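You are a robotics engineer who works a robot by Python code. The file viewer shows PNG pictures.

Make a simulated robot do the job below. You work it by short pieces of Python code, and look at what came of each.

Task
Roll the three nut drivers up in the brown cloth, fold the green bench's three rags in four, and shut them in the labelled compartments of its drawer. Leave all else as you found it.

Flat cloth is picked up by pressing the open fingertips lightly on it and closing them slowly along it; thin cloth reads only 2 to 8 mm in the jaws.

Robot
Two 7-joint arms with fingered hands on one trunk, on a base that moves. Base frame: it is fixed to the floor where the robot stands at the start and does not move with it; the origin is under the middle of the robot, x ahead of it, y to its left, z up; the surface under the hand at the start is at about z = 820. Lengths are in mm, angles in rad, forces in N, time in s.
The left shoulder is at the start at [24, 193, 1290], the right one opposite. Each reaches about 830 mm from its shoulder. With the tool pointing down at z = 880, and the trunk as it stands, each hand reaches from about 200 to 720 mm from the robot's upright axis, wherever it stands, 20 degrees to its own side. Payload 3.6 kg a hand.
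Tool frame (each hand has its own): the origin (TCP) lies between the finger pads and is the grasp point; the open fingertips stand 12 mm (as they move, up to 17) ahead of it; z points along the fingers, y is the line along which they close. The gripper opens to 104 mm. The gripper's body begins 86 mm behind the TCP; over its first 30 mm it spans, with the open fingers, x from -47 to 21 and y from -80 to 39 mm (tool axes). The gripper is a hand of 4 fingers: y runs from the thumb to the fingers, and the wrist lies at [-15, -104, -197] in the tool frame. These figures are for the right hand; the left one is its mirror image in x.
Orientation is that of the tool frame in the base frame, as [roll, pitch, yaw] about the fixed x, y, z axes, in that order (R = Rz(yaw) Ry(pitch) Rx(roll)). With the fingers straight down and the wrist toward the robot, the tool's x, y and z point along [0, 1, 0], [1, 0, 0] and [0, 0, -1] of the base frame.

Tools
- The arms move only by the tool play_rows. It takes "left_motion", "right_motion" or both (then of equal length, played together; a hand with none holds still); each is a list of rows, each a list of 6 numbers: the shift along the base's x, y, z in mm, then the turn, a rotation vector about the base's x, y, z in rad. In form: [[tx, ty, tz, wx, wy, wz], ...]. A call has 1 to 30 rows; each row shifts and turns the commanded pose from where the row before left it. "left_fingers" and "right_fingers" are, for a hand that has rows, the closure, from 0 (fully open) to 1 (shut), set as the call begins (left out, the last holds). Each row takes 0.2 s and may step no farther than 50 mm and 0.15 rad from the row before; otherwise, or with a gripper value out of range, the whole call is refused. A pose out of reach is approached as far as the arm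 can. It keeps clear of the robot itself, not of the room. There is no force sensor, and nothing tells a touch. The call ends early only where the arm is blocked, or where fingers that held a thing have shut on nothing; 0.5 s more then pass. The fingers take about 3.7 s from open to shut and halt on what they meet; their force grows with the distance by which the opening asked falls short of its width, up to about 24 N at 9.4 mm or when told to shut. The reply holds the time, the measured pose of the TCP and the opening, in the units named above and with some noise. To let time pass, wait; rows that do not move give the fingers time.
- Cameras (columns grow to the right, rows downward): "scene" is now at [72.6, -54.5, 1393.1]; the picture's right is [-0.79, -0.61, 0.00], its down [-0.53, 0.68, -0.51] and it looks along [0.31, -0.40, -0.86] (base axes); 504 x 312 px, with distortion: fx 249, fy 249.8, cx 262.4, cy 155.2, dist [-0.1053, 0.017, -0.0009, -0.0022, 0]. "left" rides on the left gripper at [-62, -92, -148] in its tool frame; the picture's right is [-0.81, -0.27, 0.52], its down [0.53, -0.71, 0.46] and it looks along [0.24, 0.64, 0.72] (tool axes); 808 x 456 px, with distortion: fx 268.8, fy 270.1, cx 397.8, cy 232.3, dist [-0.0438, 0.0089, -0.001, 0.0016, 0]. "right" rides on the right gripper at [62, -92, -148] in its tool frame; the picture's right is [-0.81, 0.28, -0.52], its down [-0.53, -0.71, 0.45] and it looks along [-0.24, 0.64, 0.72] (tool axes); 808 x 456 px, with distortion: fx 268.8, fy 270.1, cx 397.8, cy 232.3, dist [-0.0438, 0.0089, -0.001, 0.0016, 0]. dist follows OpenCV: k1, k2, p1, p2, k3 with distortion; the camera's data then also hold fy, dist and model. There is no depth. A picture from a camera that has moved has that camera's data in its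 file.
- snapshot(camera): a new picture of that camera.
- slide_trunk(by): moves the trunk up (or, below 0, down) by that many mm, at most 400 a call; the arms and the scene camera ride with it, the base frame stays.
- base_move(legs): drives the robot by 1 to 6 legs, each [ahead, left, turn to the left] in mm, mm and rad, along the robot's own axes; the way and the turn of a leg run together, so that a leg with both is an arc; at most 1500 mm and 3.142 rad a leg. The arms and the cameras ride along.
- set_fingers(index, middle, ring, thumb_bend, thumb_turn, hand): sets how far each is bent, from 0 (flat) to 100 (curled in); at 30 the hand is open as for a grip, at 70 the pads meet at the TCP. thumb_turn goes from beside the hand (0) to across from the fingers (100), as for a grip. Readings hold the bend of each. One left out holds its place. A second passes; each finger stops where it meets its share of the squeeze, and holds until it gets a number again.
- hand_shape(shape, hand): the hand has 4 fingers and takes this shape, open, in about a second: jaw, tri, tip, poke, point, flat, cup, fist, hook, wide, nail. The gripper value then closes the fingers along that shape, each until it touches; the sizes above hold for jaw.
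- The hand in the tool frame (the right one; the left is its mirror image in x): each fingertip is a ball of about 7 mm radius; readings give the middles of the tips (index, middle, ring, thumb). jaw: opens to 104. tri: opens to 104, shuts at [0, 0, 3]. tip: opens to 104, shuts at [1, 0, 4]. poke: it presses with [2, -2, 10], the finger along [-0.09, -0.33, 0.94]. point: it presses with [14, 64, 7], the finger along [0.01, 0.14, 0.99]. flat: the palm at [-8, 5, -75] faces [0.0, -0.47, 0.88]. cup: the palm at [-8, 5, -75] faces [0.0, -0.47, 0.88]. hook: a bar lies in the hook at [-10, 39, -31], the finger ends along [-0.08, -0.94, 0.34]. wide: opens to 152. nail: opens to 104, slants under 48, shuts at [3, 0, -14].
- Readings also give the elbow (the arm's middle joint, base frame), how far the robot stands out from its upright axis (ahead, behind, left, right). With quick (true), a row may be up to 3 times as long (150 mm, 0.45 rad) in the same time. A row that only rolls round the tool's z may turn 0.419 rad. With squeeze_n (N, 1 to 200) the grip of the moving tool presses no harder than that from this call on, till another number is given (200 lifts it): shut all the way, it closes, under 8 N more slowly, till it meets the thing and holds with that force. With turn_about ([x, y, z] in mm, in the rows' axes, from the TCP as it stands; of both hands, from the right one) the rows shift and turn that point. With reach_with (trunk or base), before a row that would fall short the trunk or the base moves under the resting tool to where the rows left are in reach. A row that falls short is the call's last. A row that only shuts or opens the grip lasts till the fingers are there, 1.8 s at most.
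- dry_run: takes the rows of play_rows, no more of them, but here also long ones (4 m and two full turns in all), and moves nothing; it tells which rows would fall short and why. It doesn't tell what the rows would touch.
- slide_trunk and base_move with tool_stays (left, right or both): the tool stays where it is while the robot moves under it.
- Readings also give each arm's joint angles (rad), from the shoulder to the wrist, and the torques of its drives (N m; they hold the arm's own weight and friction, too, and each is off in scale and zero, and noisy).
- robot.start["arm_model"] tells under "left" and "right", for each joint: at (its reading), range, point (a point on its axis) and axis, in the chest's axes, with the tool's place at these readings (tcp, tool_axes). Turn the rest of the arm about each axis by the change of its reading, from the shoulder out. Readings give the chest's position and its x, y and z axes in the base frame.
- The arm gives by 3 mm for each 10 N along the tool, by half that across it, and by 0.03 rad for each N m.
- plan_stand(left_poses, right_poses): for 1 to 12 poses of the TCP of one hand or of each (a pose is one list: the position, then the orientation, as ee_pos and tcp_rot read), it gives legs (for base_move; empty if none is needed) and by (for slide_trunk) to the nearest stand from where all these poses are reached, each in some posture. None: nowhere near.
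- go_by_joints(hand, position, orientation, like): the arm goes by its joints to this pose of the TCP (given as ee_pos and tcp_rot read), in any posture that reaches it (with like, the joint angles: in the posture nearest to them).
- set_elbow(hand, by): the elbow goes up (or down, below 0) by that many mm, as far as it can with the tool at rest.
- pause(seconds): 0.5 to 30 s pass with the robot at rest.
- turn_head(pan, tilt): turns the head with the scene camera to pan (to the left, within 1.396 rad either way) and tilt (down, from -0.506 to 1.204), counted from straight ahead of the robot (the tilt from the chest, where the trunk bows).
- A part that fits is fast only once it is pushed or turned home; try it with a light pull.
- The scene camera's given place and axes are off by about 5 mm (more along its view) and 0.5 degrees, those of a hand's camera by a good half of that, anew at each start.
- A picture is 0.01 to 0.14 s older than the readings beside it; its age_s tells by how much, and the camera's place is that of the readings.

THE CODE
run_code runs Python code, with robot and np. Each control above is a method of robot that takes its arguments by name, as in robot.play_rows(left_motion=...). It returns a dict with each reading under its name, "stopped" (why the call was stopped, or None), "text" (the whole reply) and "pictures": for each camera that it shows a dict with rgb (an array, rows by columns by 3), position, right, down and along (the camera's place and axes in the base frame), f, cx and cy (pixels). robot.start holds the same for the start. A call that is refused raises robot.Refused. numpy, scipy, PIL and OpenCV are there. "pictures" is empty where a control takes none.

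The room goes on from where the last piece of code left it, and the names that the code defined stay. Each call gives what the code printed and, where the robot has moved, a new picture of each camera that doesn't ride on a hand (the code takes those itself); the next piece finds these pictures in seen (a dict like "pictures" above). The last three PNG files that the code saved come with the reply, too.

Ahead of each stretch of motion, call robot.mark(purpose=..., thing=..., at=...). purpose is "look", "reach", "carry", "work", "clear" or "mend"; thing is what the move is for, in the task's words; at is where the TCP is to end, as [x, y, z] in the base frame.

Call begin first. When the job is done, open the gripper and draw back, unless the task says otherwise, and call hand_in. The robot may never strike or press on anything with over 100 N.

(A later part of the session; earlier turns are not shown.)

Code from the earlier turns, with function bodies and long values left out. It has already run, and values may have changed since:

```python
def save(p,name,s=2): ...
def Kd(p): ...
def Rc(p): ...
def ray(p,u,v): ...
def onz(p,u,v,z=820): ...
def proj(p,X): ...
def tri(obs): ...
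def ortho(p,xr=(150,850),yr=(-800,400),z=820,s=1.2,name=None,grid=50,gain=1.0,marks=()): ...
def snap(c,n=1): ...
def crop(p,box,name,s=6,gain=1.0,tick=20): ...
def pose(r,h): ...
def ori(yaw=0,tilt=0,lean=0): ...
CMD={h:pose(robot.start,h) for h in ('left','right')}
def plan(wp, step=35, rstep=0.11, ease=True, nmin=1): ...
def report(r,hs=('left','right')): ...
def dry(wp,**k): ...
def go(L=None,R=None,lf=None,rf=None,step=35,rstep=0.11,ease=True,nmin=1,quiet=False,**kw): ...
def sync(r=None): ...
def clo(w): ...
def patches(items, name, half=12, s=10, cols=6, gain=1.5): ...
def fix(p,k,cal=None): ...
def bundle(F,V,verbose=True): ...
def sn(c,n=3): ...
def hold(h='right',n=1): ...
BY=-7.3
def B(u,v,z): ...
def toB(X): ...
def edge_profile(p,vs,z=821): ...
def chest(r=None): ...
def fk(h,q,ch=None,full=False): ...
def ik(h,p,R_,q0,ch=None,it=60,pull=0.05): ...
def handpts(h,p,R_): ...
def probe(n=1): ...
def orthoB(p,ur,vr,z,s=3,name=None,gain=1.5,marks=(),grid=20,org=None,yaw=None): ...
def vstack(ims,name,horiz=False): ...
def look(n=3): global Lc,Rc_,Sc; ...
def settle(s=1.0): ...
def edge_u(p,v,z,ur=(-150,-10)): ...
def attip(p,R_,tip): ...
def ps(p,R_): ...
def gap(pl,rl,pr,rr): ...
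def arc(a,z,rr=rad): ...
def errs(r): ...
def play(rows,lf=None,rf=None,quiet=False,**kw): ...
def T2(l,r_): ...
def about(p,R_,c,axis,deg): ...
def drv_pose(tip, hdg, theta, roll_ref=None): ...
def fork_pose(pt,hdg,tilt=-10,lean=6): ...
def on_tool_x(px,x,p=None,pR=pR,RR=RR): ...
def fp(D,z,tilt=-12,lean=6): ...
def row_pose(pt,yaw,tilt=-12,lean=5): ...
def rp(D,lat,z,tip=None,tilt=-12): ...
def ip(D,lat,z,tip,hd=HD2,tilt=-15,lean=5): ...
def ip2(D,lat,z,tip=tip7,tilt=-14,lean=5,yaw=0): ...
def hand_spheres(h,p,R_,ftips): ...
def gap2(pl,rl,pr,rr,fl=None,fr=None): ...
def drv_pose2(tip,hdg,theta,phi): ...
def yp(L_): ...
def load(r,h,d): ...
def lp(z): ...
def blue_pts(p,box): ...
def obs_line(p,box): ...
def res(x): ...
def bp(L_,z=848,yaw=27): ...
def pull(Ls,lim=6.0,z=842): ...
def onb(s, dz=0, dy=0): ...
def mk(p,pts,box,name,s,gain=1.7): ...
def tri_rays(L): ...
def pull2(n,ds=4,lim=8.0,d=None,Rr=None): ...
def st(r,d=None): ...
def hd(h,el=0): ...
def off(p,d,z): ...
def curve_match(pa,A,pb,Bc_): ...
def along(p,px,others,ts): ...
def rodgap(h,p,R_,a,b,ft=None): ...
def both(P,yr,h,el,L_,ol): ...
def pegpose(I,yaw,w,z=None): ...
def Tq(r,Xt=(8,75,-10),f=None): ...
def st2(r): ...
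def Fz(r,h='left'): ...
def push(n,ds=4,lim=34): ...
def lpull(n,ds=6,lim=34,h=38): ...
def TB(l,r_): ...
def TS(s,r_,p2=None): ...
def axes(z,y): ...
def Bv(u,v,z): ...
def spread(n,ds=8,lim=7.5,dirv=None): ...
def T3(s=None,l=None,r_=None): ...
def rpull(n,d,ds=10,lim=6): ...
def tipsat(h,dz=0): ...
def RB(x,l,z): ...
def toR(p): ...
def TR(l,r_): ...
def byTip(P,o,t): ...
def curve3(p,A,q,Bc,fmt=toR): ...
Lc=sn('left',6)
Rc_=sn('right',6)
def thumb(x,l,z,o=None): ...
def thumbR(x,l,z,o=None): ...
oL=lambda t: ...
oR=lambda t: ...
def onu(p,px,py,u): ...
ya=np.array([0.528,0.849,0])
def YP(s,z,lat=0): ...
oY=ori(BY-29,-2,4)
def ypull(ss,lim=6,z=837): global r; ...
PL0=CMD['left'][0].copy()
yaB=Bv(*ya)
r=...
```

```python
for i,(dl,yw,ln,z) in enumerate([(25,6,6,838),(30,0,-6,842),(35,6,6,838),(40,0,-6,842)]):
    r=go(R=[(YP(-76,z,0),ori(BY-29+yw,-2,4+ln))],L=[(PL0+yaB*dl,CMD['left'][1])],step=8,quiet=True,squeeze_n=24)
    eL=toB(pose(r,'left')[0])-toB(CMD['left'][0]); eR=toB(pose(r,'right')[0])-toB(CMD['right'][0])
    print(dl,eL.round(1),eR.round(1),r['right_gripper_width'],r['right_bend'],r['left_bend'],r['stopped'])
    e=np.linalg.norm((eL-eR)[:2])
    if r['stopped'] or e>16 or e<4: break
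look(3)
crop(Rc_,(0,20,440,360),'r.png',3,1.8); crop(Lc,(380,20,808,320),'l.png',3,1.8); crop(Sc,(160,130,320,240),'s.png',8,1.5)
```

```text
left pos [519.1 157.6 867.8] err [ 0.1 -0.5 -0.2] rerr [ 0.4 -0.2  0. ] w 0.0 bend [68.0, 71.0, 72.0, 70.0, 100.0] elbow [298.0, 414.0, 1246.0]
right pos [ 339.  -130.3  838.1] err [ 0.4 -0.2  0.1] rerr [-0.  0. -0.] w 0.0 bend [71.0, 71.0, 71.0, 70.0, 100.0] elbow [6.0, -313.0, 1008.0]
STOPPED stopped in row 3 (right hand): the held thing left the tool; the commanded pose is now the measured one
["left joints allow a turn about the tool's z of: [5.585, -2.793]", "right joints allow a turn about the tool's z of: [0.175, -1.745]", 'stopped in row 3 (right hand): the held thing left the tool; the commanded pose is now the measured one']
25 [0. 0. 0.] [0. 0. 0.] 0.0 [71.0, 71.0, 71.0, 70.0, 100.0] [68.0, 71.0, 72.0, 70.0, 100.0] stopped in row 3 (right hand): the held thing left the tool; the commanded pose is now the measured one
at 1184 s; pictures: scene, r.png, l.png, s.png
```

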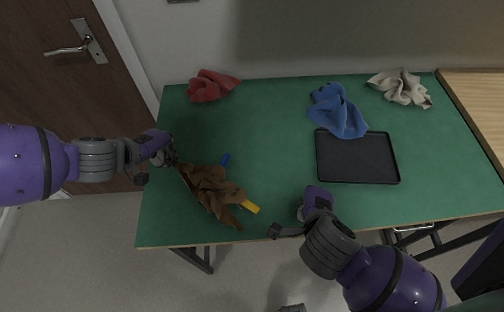

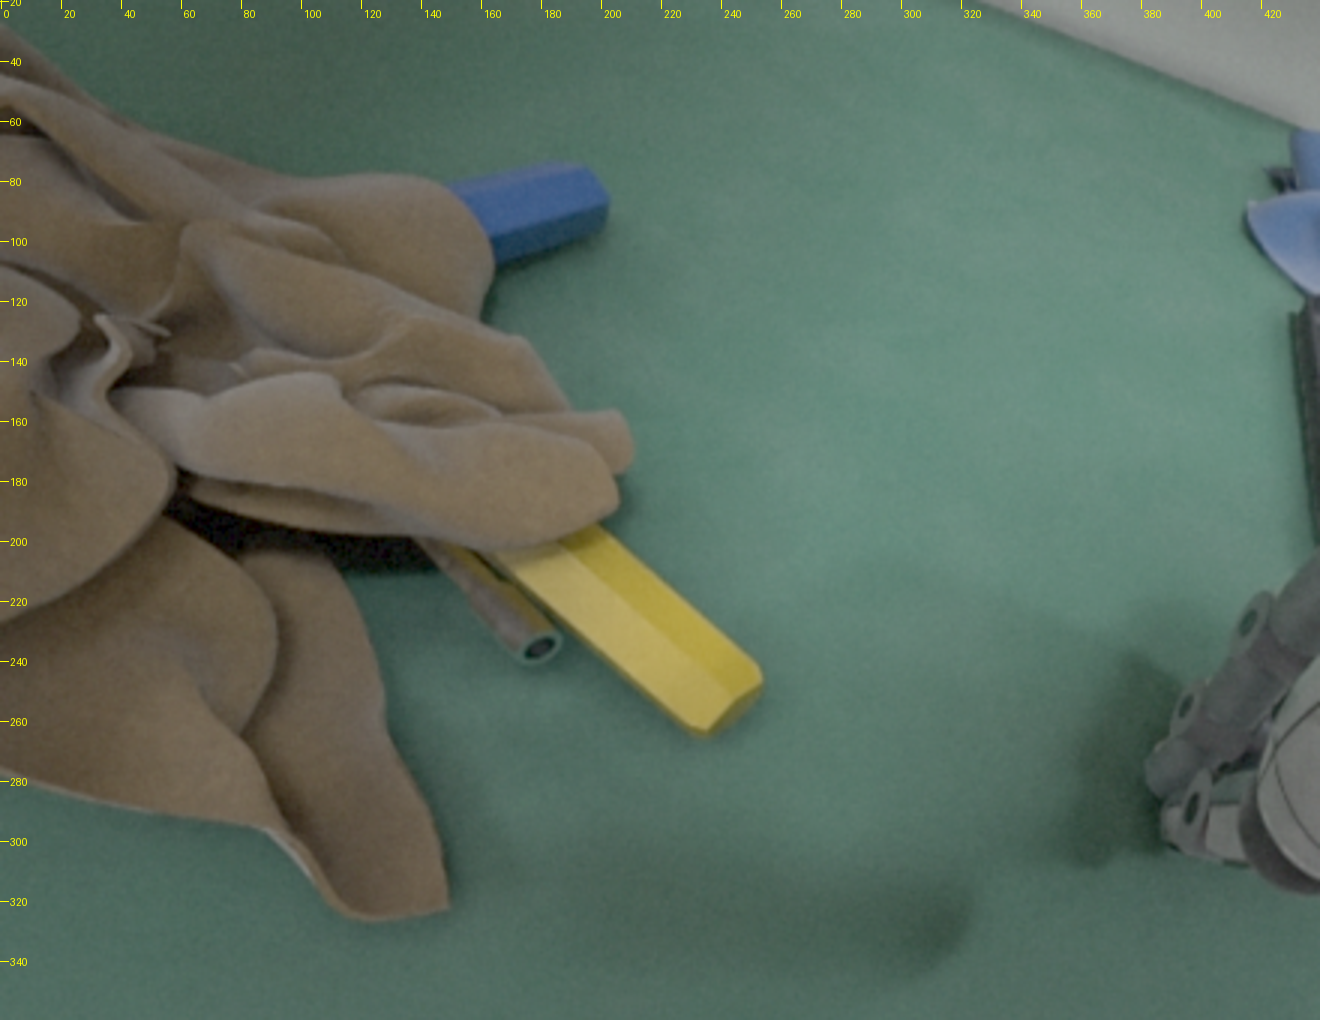

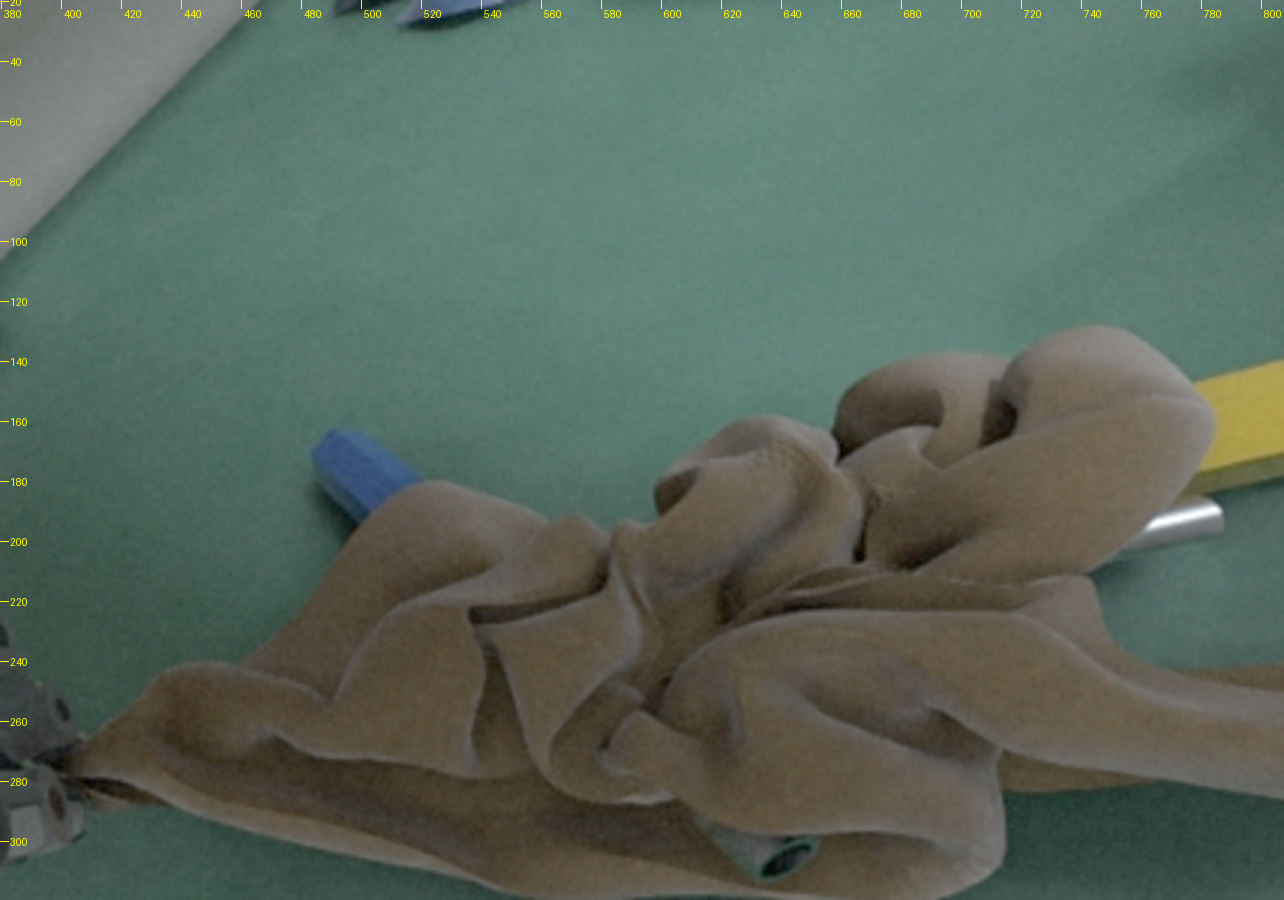

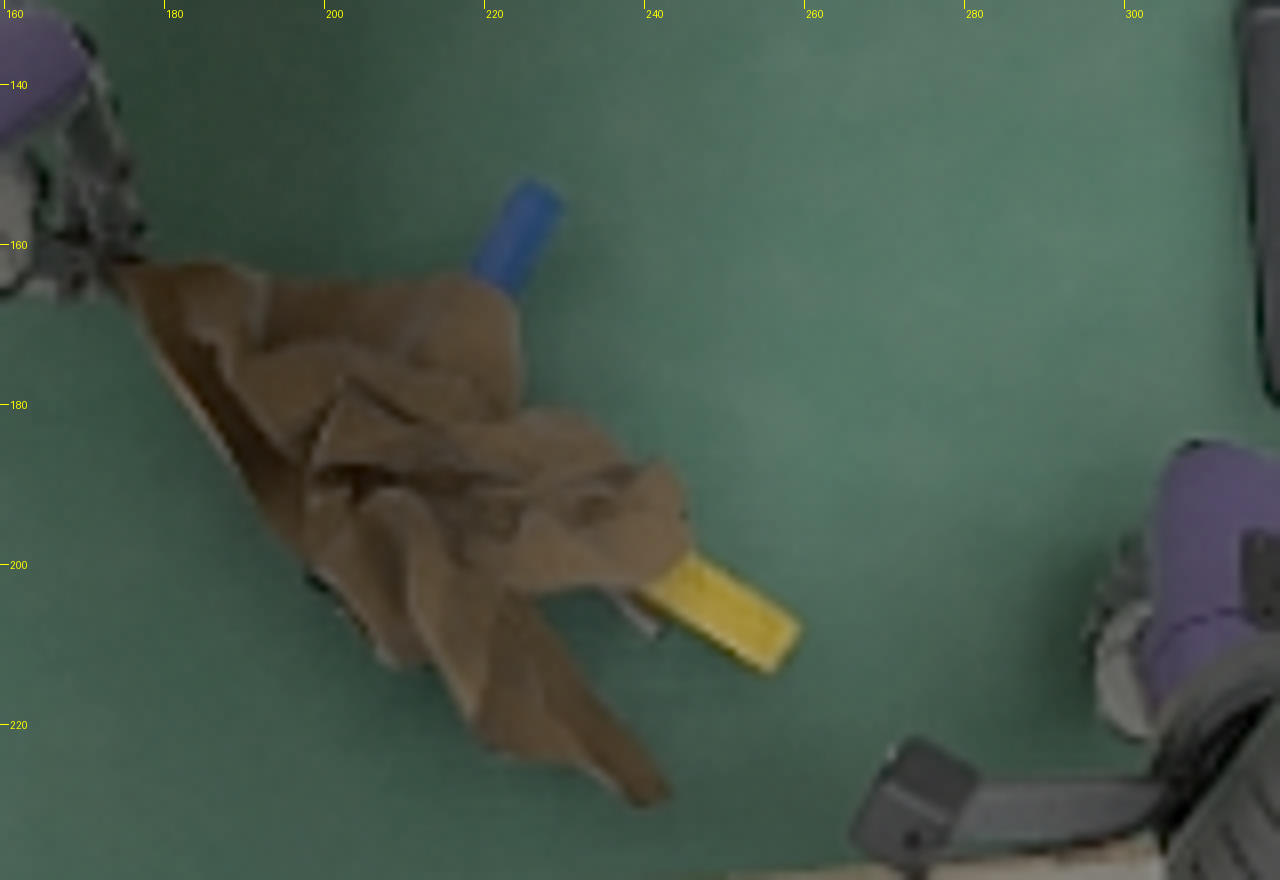

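```python
orthoB(Sc,(-190,80),(-120,200),824,4,'a.png',1.8); orthoB(Rc_,(-190,80),(-120,200),824,4,'b.png',1.8)
print('K2 tip',T3((243.5,229),None,(149,322)),T3((239,230),None,(118,325)))
print('ybutt',T3((258,211),None,(244,253)),'rsock',T3((242,208),(787,192),(179,235)),'bbutt',T3((227,153.5),(490,167),(196,81)))
print(toB(CMD['left'][0]),toB(CMD['right'][0]))
```

```text
K2 tip (array([-163.,   -4.,  836.]), array([0.4, 0.4]), 249) (array([-165.,    6.,  838.]), array([0.5, 0.5]), 243)
ybutt (array([-126.,  -39.,  845.]), array([0.8, 0.8]), 252) rsock (array([-113.,   -2.,  836.]), array([1.5, 1.1, 0.4]), 216) bbutt (array([ 49.,  37., 832.]), array([1.7, 0.8, 1.1]), 146)
[  9.32071022 172.78484992 867.8       ] [-132.73757807 -135.66589611  838.1       ]
at 1184 s; pictures: a.png, b.png
```

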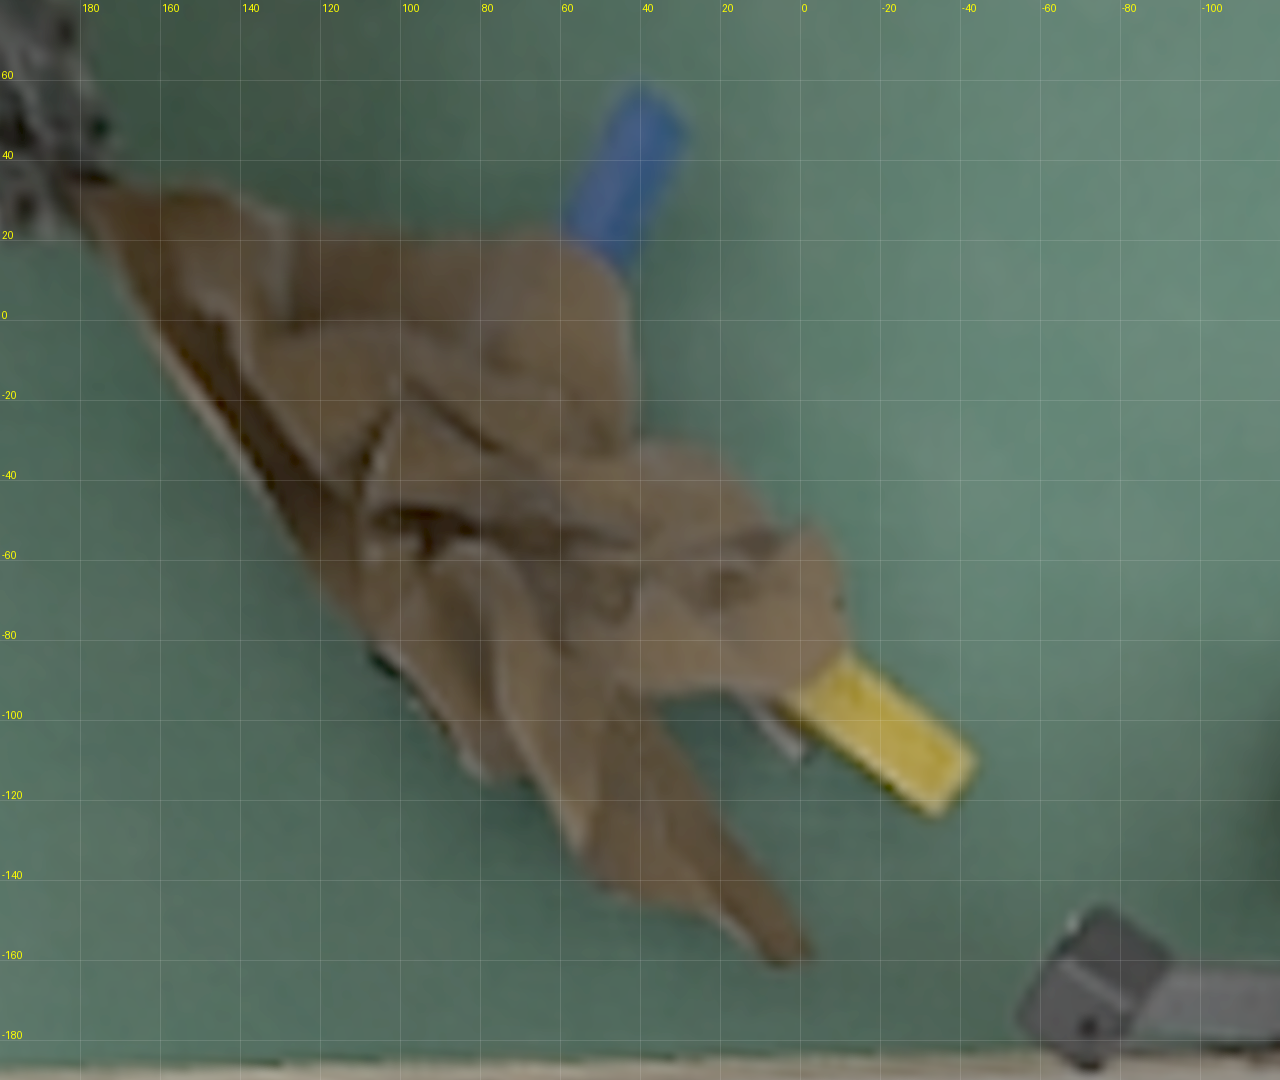

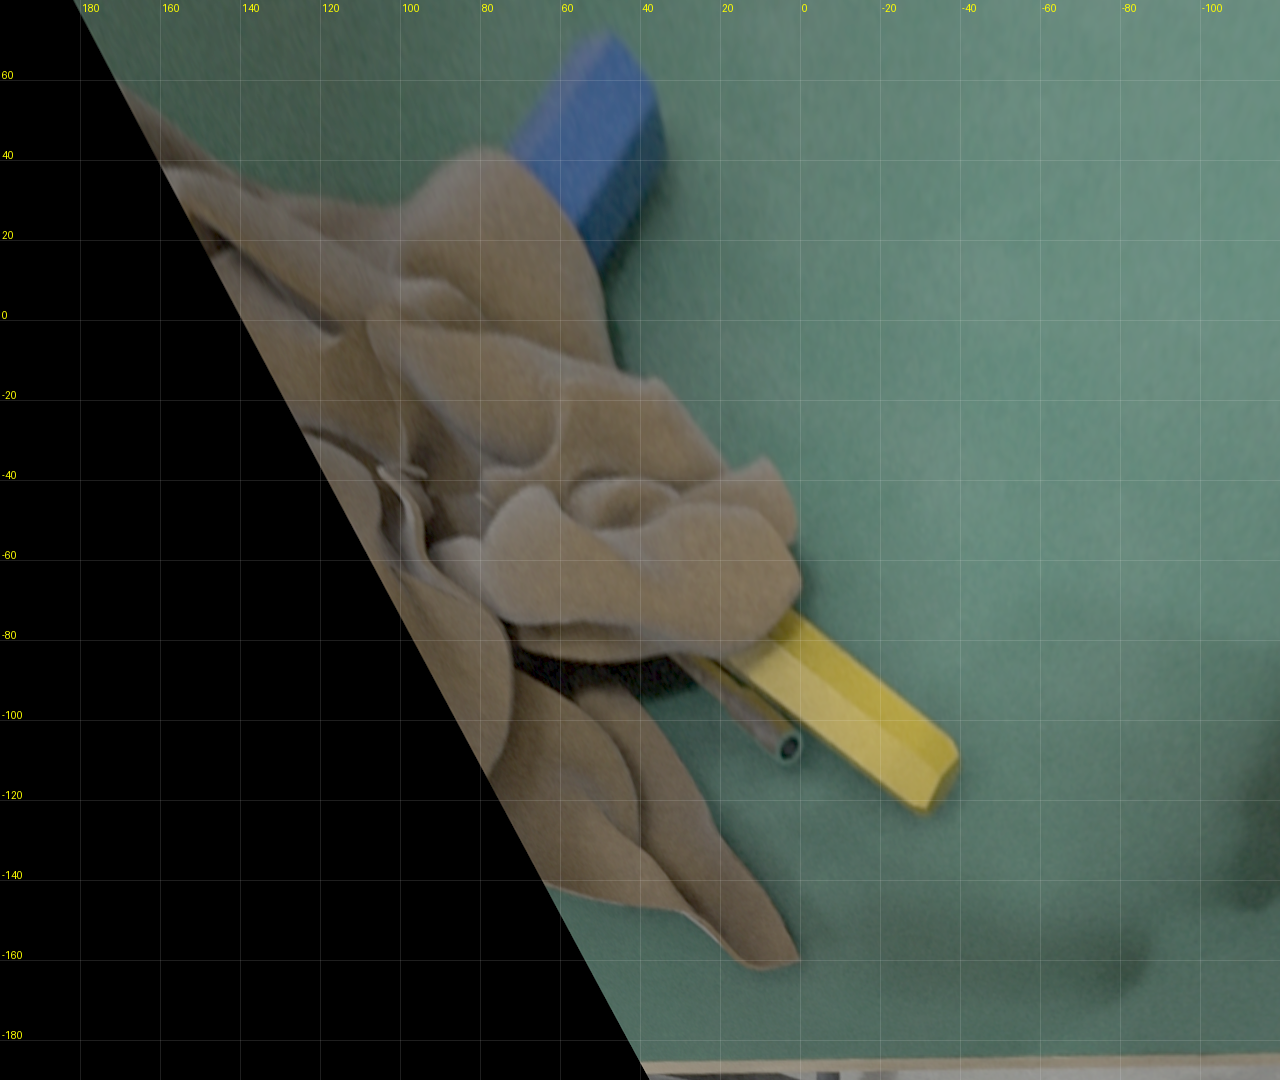

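```python
oT=ori(BY-24,-1.5,0); PT=B(-149,17,831.0)
R=[(B(-150,-110,885),ori(BY-24,-2,4)),(PT+[0,0,45],oT)]
d=dry({'right':R+[(PT,oT)]},step=25)
for b in R: print(gap2(*CMD['left'],*b))
if 'every row' in d['text']:
    robot.mark(purpose='mend',thing='brown cloth: right corner, to open the roll',at=list(map(float,PT)))
    r=go(R=R,rf=clo(38),step=25)
    look(3)
    tp=tipsat('right',45)
    mk(Rc_,tp,(200,120,520,400),'r.png',4); orthoB(Rc_,(-190,-70),(-60,80),828,8,'a.png',1.8,marks=tp)
```

```text
dry 11 every row is in reach
right fingertips at the last pose, as now bent (base frame): [[347.0, 29.0, 829.0], [341.0, 11.0, 829.0], [331.0, -3.0, 832.0], [335.0, 25.0, 830.0]]
(np.float64(171.6), 28, 28)
(np.float64(70.1), 28, 28)
right pos [ 339.4 -130.2  838.3] err [  -2.9 -153.4  -37.7] rerr [ 8.3 -5.6  1.4] w 0.0 bend [70.0, 71.0, 71.0, 70.0, 100.0] elbow [15.0, -321.0, 1010.0]
STOPPED stopped in row 1 (right hand): the held thing left the tool; the commanded pose is now the measured one
["right joints allow a turn about the tool's z of: [0.524, -1.745]", 'stopped in row 1 (right hand): the held thing left the tool; the commanded pose is now the measured one']
at 1190 s; pictures: scene, r.png, a.png
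```

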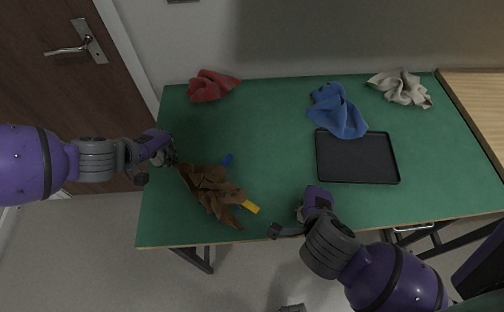

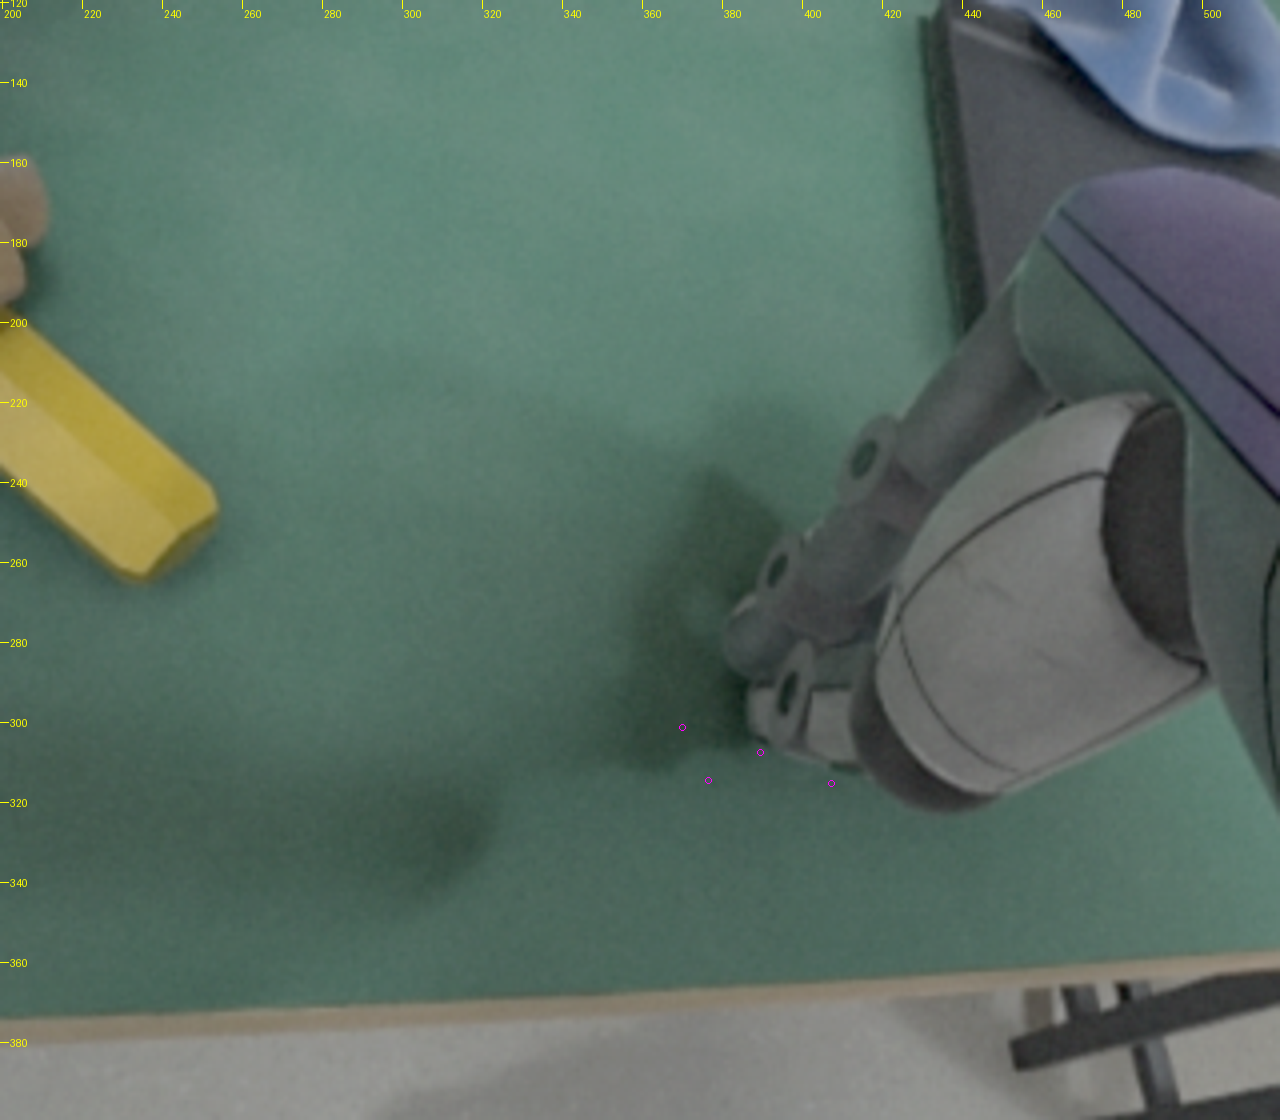

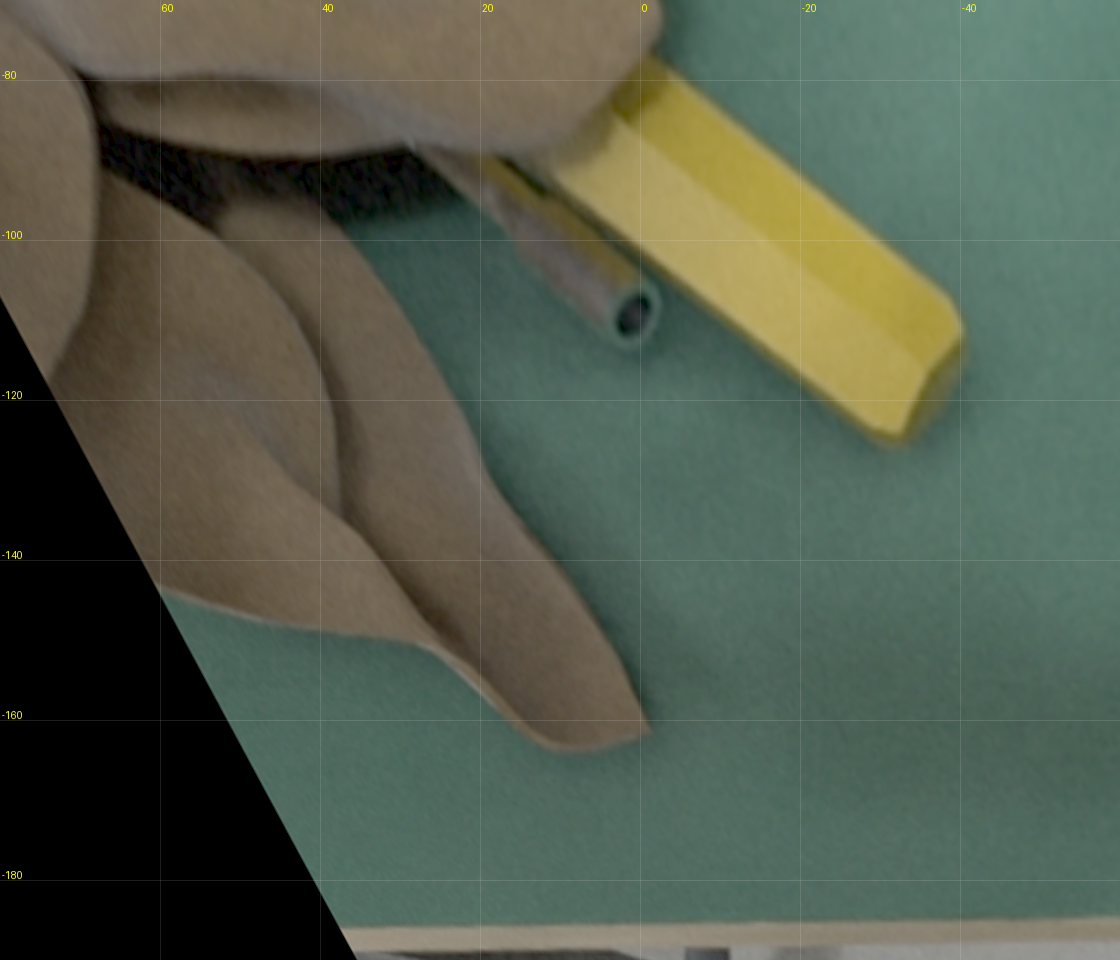

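```python
PT=B(-144,21,831.0)
R=[(B(-150,-110,885),ori(BY-24,-2,4)),(PT+[0,0,45],oT)]
r=go(R=R,rf=clo(40),step=25)
if r['stopped']:
    r=play(hold('right',1),rf=clo(40)); r=go(R=R,step=25)
look(3)
tp=tipsat('right',45)
mk(Rc_,tp,(200,120,520,400),'r.png',4); orthoB(Rc_,(-190,-70),(-60,80),828,8,'a.png',1.8,marks=tp)
```

```text
right pos [347.3  27.2 876.3] err [-0.4  0.7  0.3] rerr [ 0.1  0.2 -0.1] w 39.2 bend [55.0, 54.0, 55.0, 54.0, 100.0] elbow [124.0, -174.0, 979.0]
["right joints allow a turn about the tool's z of: [0.0, -5.585]"]
at 1198 s; pictures: scene, r.png, a.png
```

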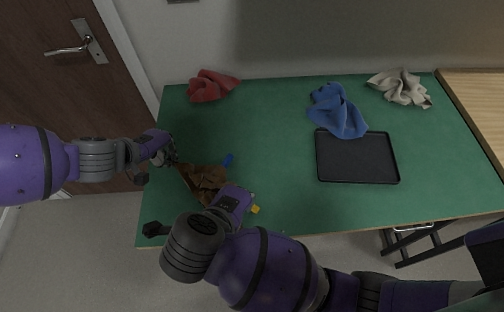

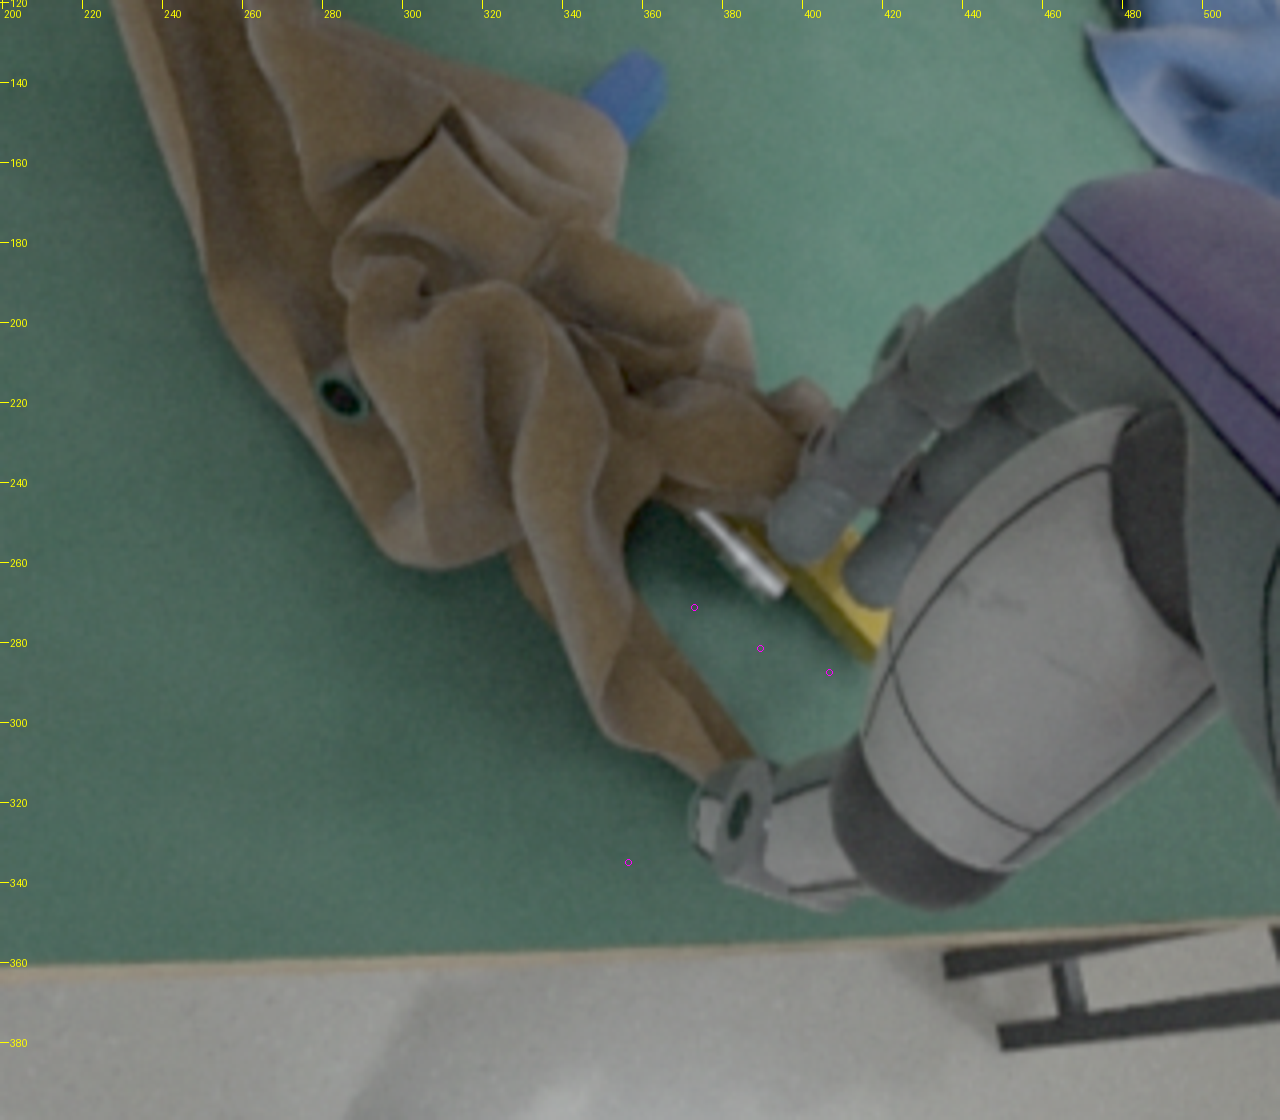

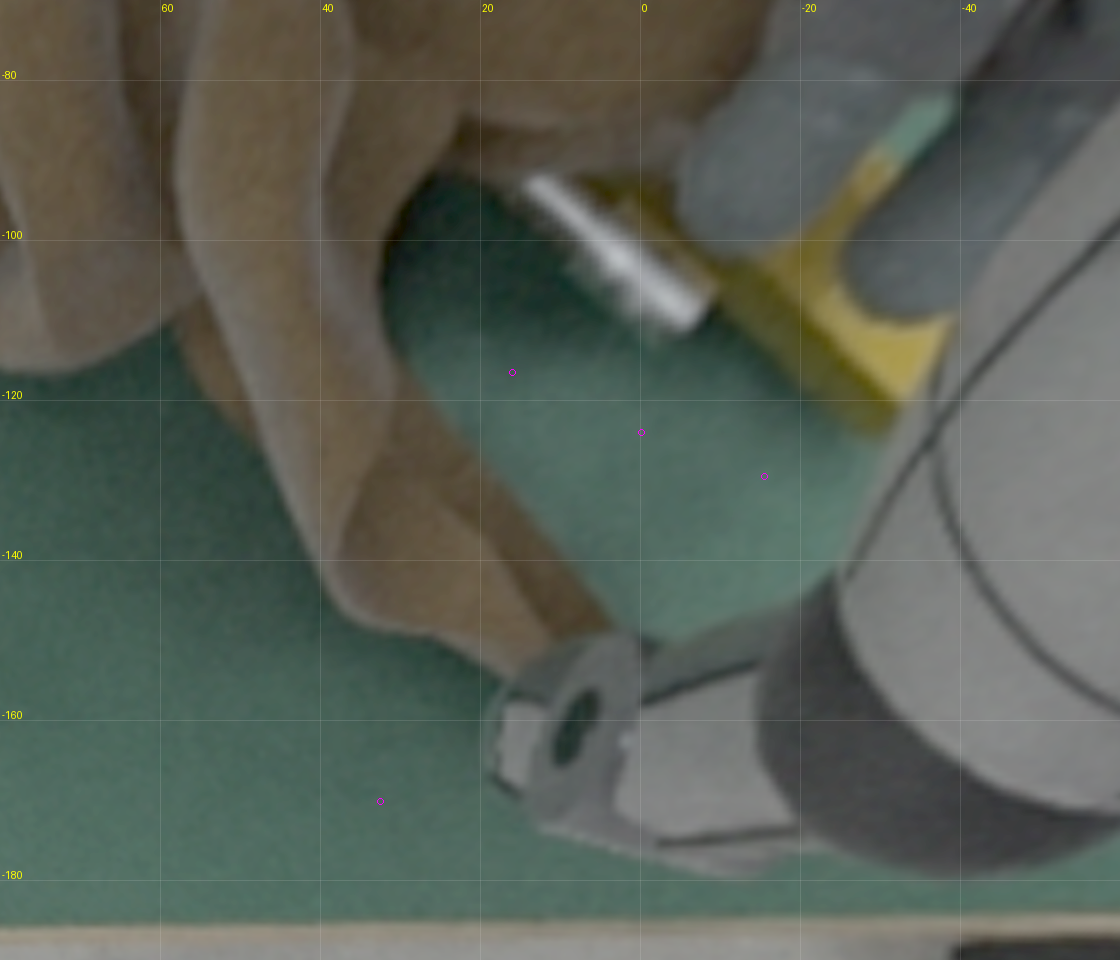

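```python
PT=B(-145,22,831.0)
r=go(R=[(PT+[0,0,12],oT),(PT,oT)],step=[20,6])
r=play(hold('right',4),rf=clo(18),squeeze_n=7)
r=play(hold('right',1),rf=1.0,squeeze_n=20)
robot.mark(purpose='mend',thing='brown cloth: open the roll',at=list(map(float,B(-70,-20,925))))
R=[(B(-138,20,862),oT),(B(-70,-20,925),ori(BY+5,-3,4))]
L=[(B(12,172,880),CMD['left'][1]),(B(40,172,925),ori(BY-25,-3,-4))]
r=go(L=L,R=R,step=[10,16])
look(3)
crop(Rc_,(100,60,520,420),'r.png',3,1.8); crop(Lc,(340,60,808,456),'l.png',3,1.8); crop(Sc,(150,110,310,240),'s.png',7,1.5)
```

```text
right pos [347.   28.  832.7] err [0.1 0.4 1.7] rerr [ 0.4  0.2 -0.1] w 39.8 bend [55.0, 55.0, 55.0, 54.0, 100.0] elbow [112.0, -180.0, 977.0]
["right joints allow a turn about the tool's z of: [0.0, -4.363]"]
right pos [347.1  27.6 831.2] err [ 0.2 -0.   0.2] rerr [ 0.2  0.1 -0.1] w 16.8 bend [69.0, 65.0, 68.0, 65.0, 100.0] elbow [112.0, -181.0, 977.0]
["right joints allow a turn about the tool's z of: [0.0, -4.363]"]
right pos [347.   27.9 831.3] err [0.1 0.3 0.3] rerr [ 0.3  0.1 -0.1] w 10.6 bend [70.0, 69.0, 70.0, 68.0, 100.0] elbow [112.0, -181.0, 977.0]
["right joints allow a turn about the tool's z of: [0.0, -4.363]"]
left pos [549.5 153.5 925.3] err [0.1 0.6 0.3] rerr [0.1 0.  0.1] w 0.0 bend [68.0, 71.0, 72.0, 70.0, 100.0] elbow [317.0, 397.0, 1304.0]
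right pos [416.1 -23.7 925.4] err [ 0.2 -0.2  0.4] rerr [ 0.   0.3 -0.2] w 1.4 bend [67.0, 71.0, 71.0, 70.0, 100.0] elbow [171.0, -279.0, 1000.0]
["left joints allow a turn about the tool's z of: [0.175, -2.967]", "right joints allow a turn about the tool's z of: [0.698, -4.712]"]
at 1209 s; pictures: scene, r.png, l.png, s.png
```

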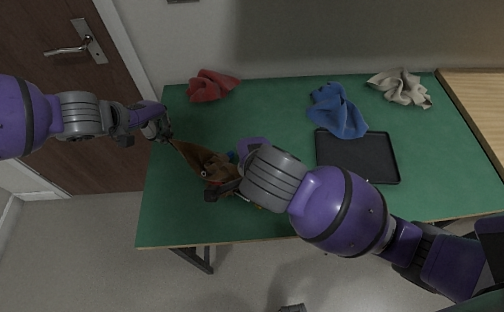

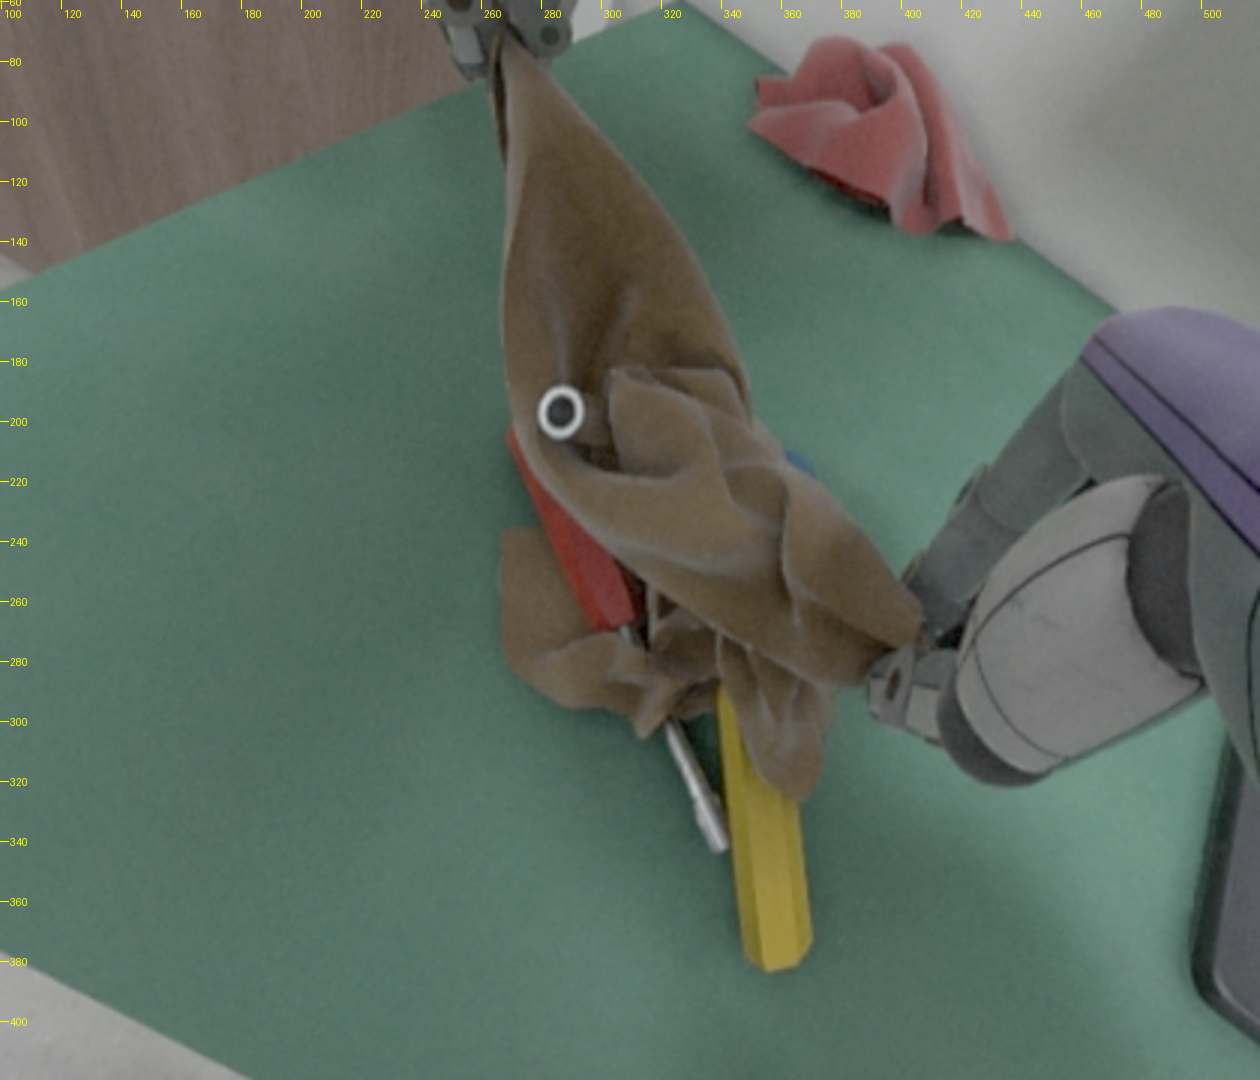

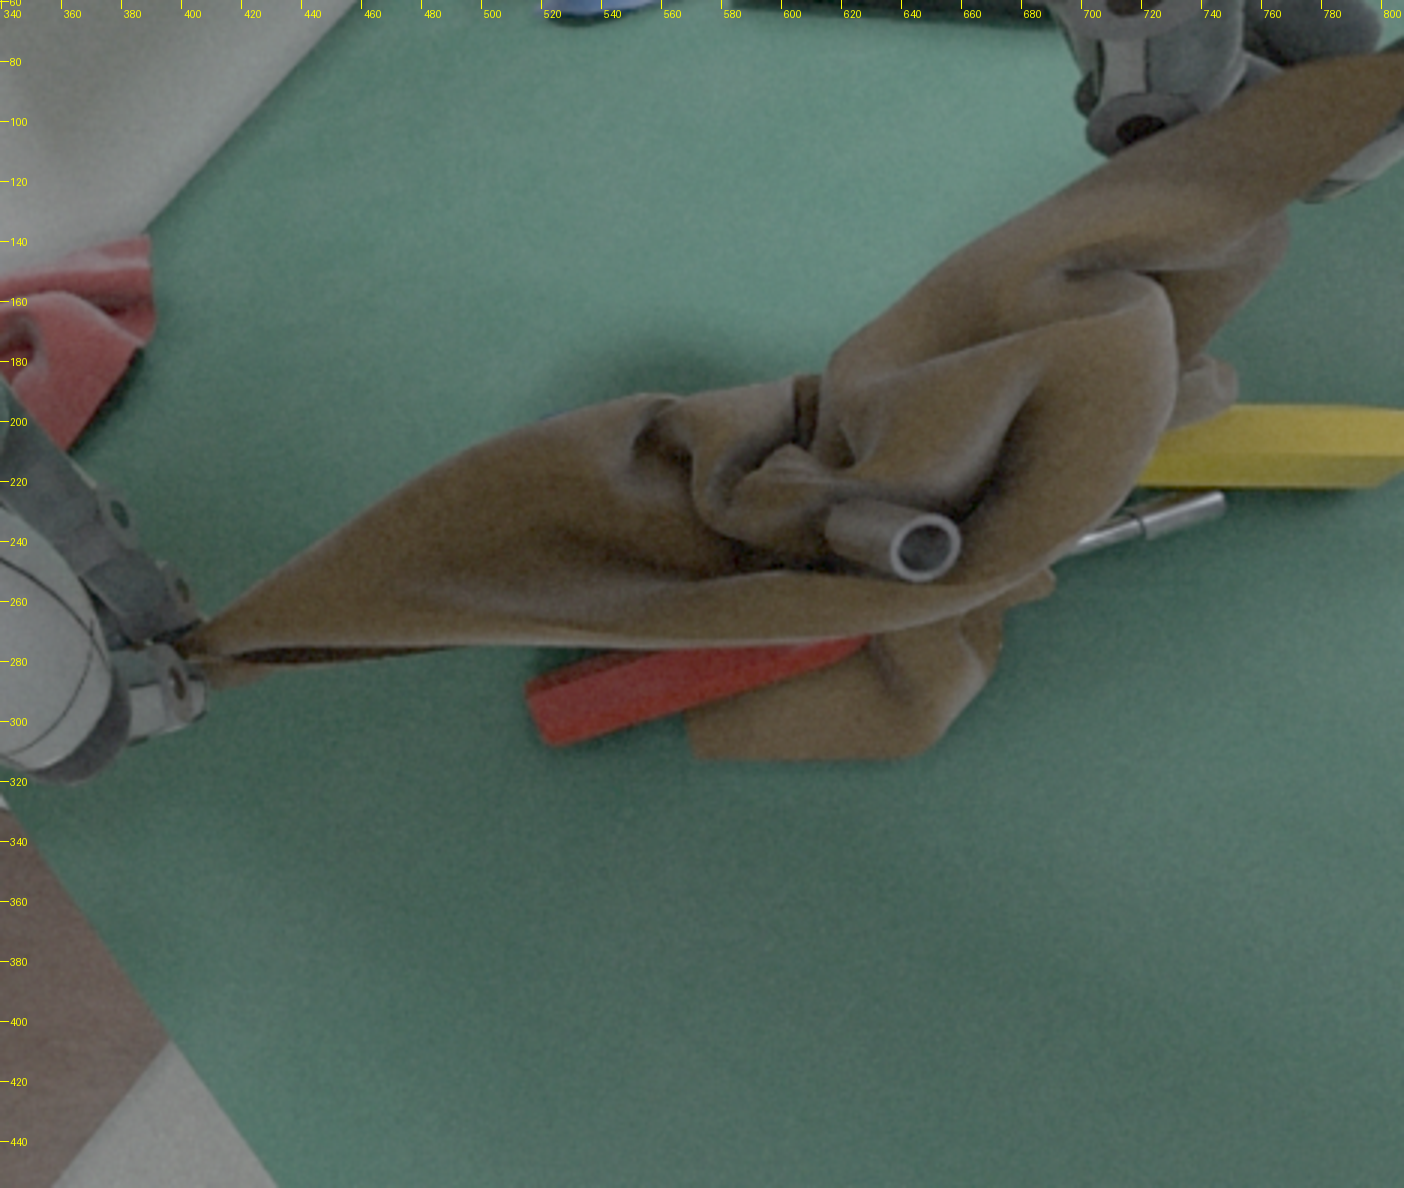

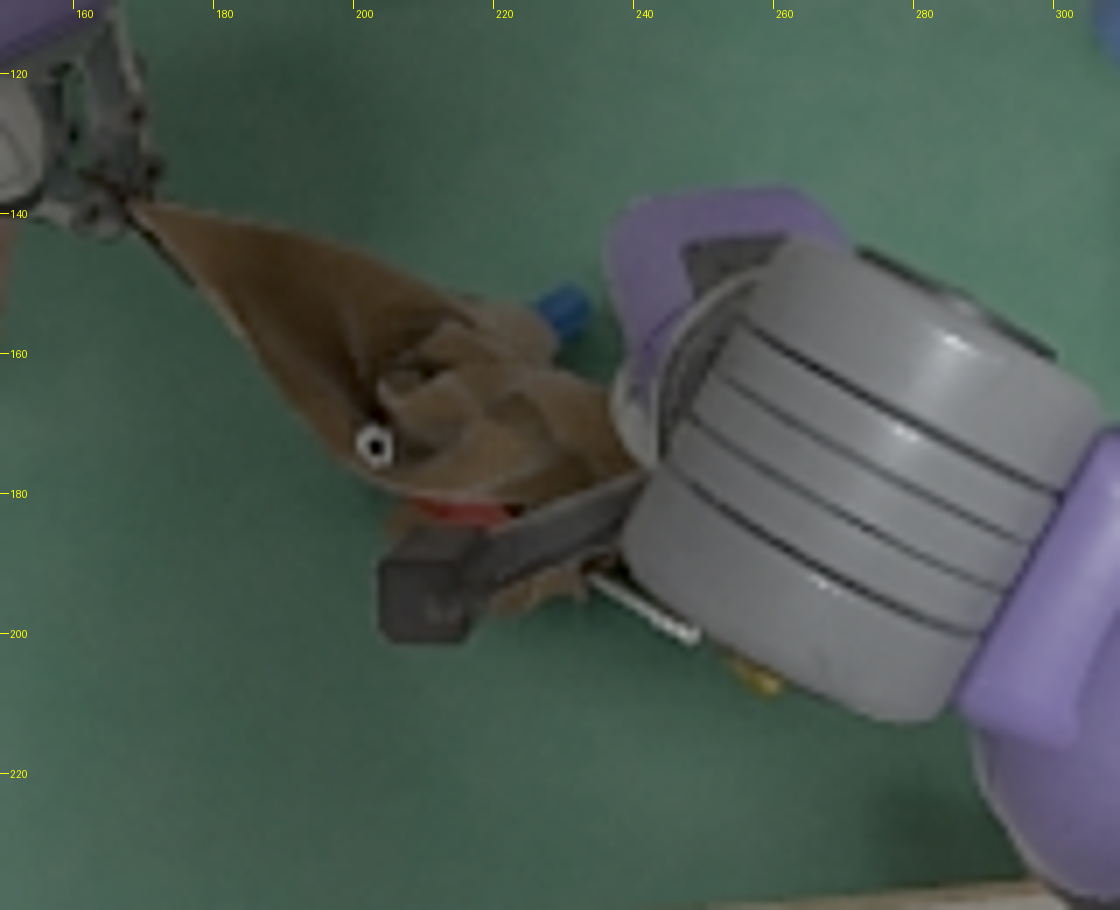

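```python
R=[(B(0,-55,960),ori(BY+15,-8,4)),(B(85,-65,975),ori(BY+22,-12,4))]
L=[(B(75,165,960),ori(BY-25,-8,-4)),(B(125,160,975),ori(BY-25,-12,-4))]
d=dry({'left':L,'right':R},step=16)
if 'every row' in d['text']:
    r=go(L=L,R=R,step=14)
    look(3)
    crop(Rc_,(60,60,520,456),'r.png',3,1.8); crop(Lc,(340,60,808,456),'l.png',3,1.8); crop(Sc,(150,90,310,230),'s.png',7,1.5)
```

```text
dry 13 every row is in reach
left fingertips at the last pose, as now bent (base frame): [[633.0, 121.0, 972.0], [640.0, 136.0, 972.0], [647.0, 154.0, 973.0], [628.0, 133.0, 972.0]]
right fingertips at the last pose, as now bent (base frame): [[573.0, -83.0, 974.0], [573.0, -97.0, 974.0], [574.0, -114.0, 974.0], [562.0, -89.0, 974.0]]
left pos [632.1 131.  975.4] err [-0.1  0.8  0.4] rerr [-0.1  0.2  0.1] w 0.0 bend [68.0, 71.0, 72.0, 70.0, 100.0] elbow [334.0, 375.0, 1307.0]
right pos [564.5 -87.9 974.8] err [ 0.5 -0.  -0.2] rerr [ 0.   0.2 -0.2] w 1.4 bend [67.0, 71.0, 71.0, 70.0, 100.0] elbow [234.0, -342.0, 1060.0]
["left joints allow a turn about the tool's z of: [0.175, -2.793]", "right joints allow a turn about the tool's z of: [1.745, -3.491]"]
at 1215 s; pictures: scene, r.png, l.png, s.png
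```

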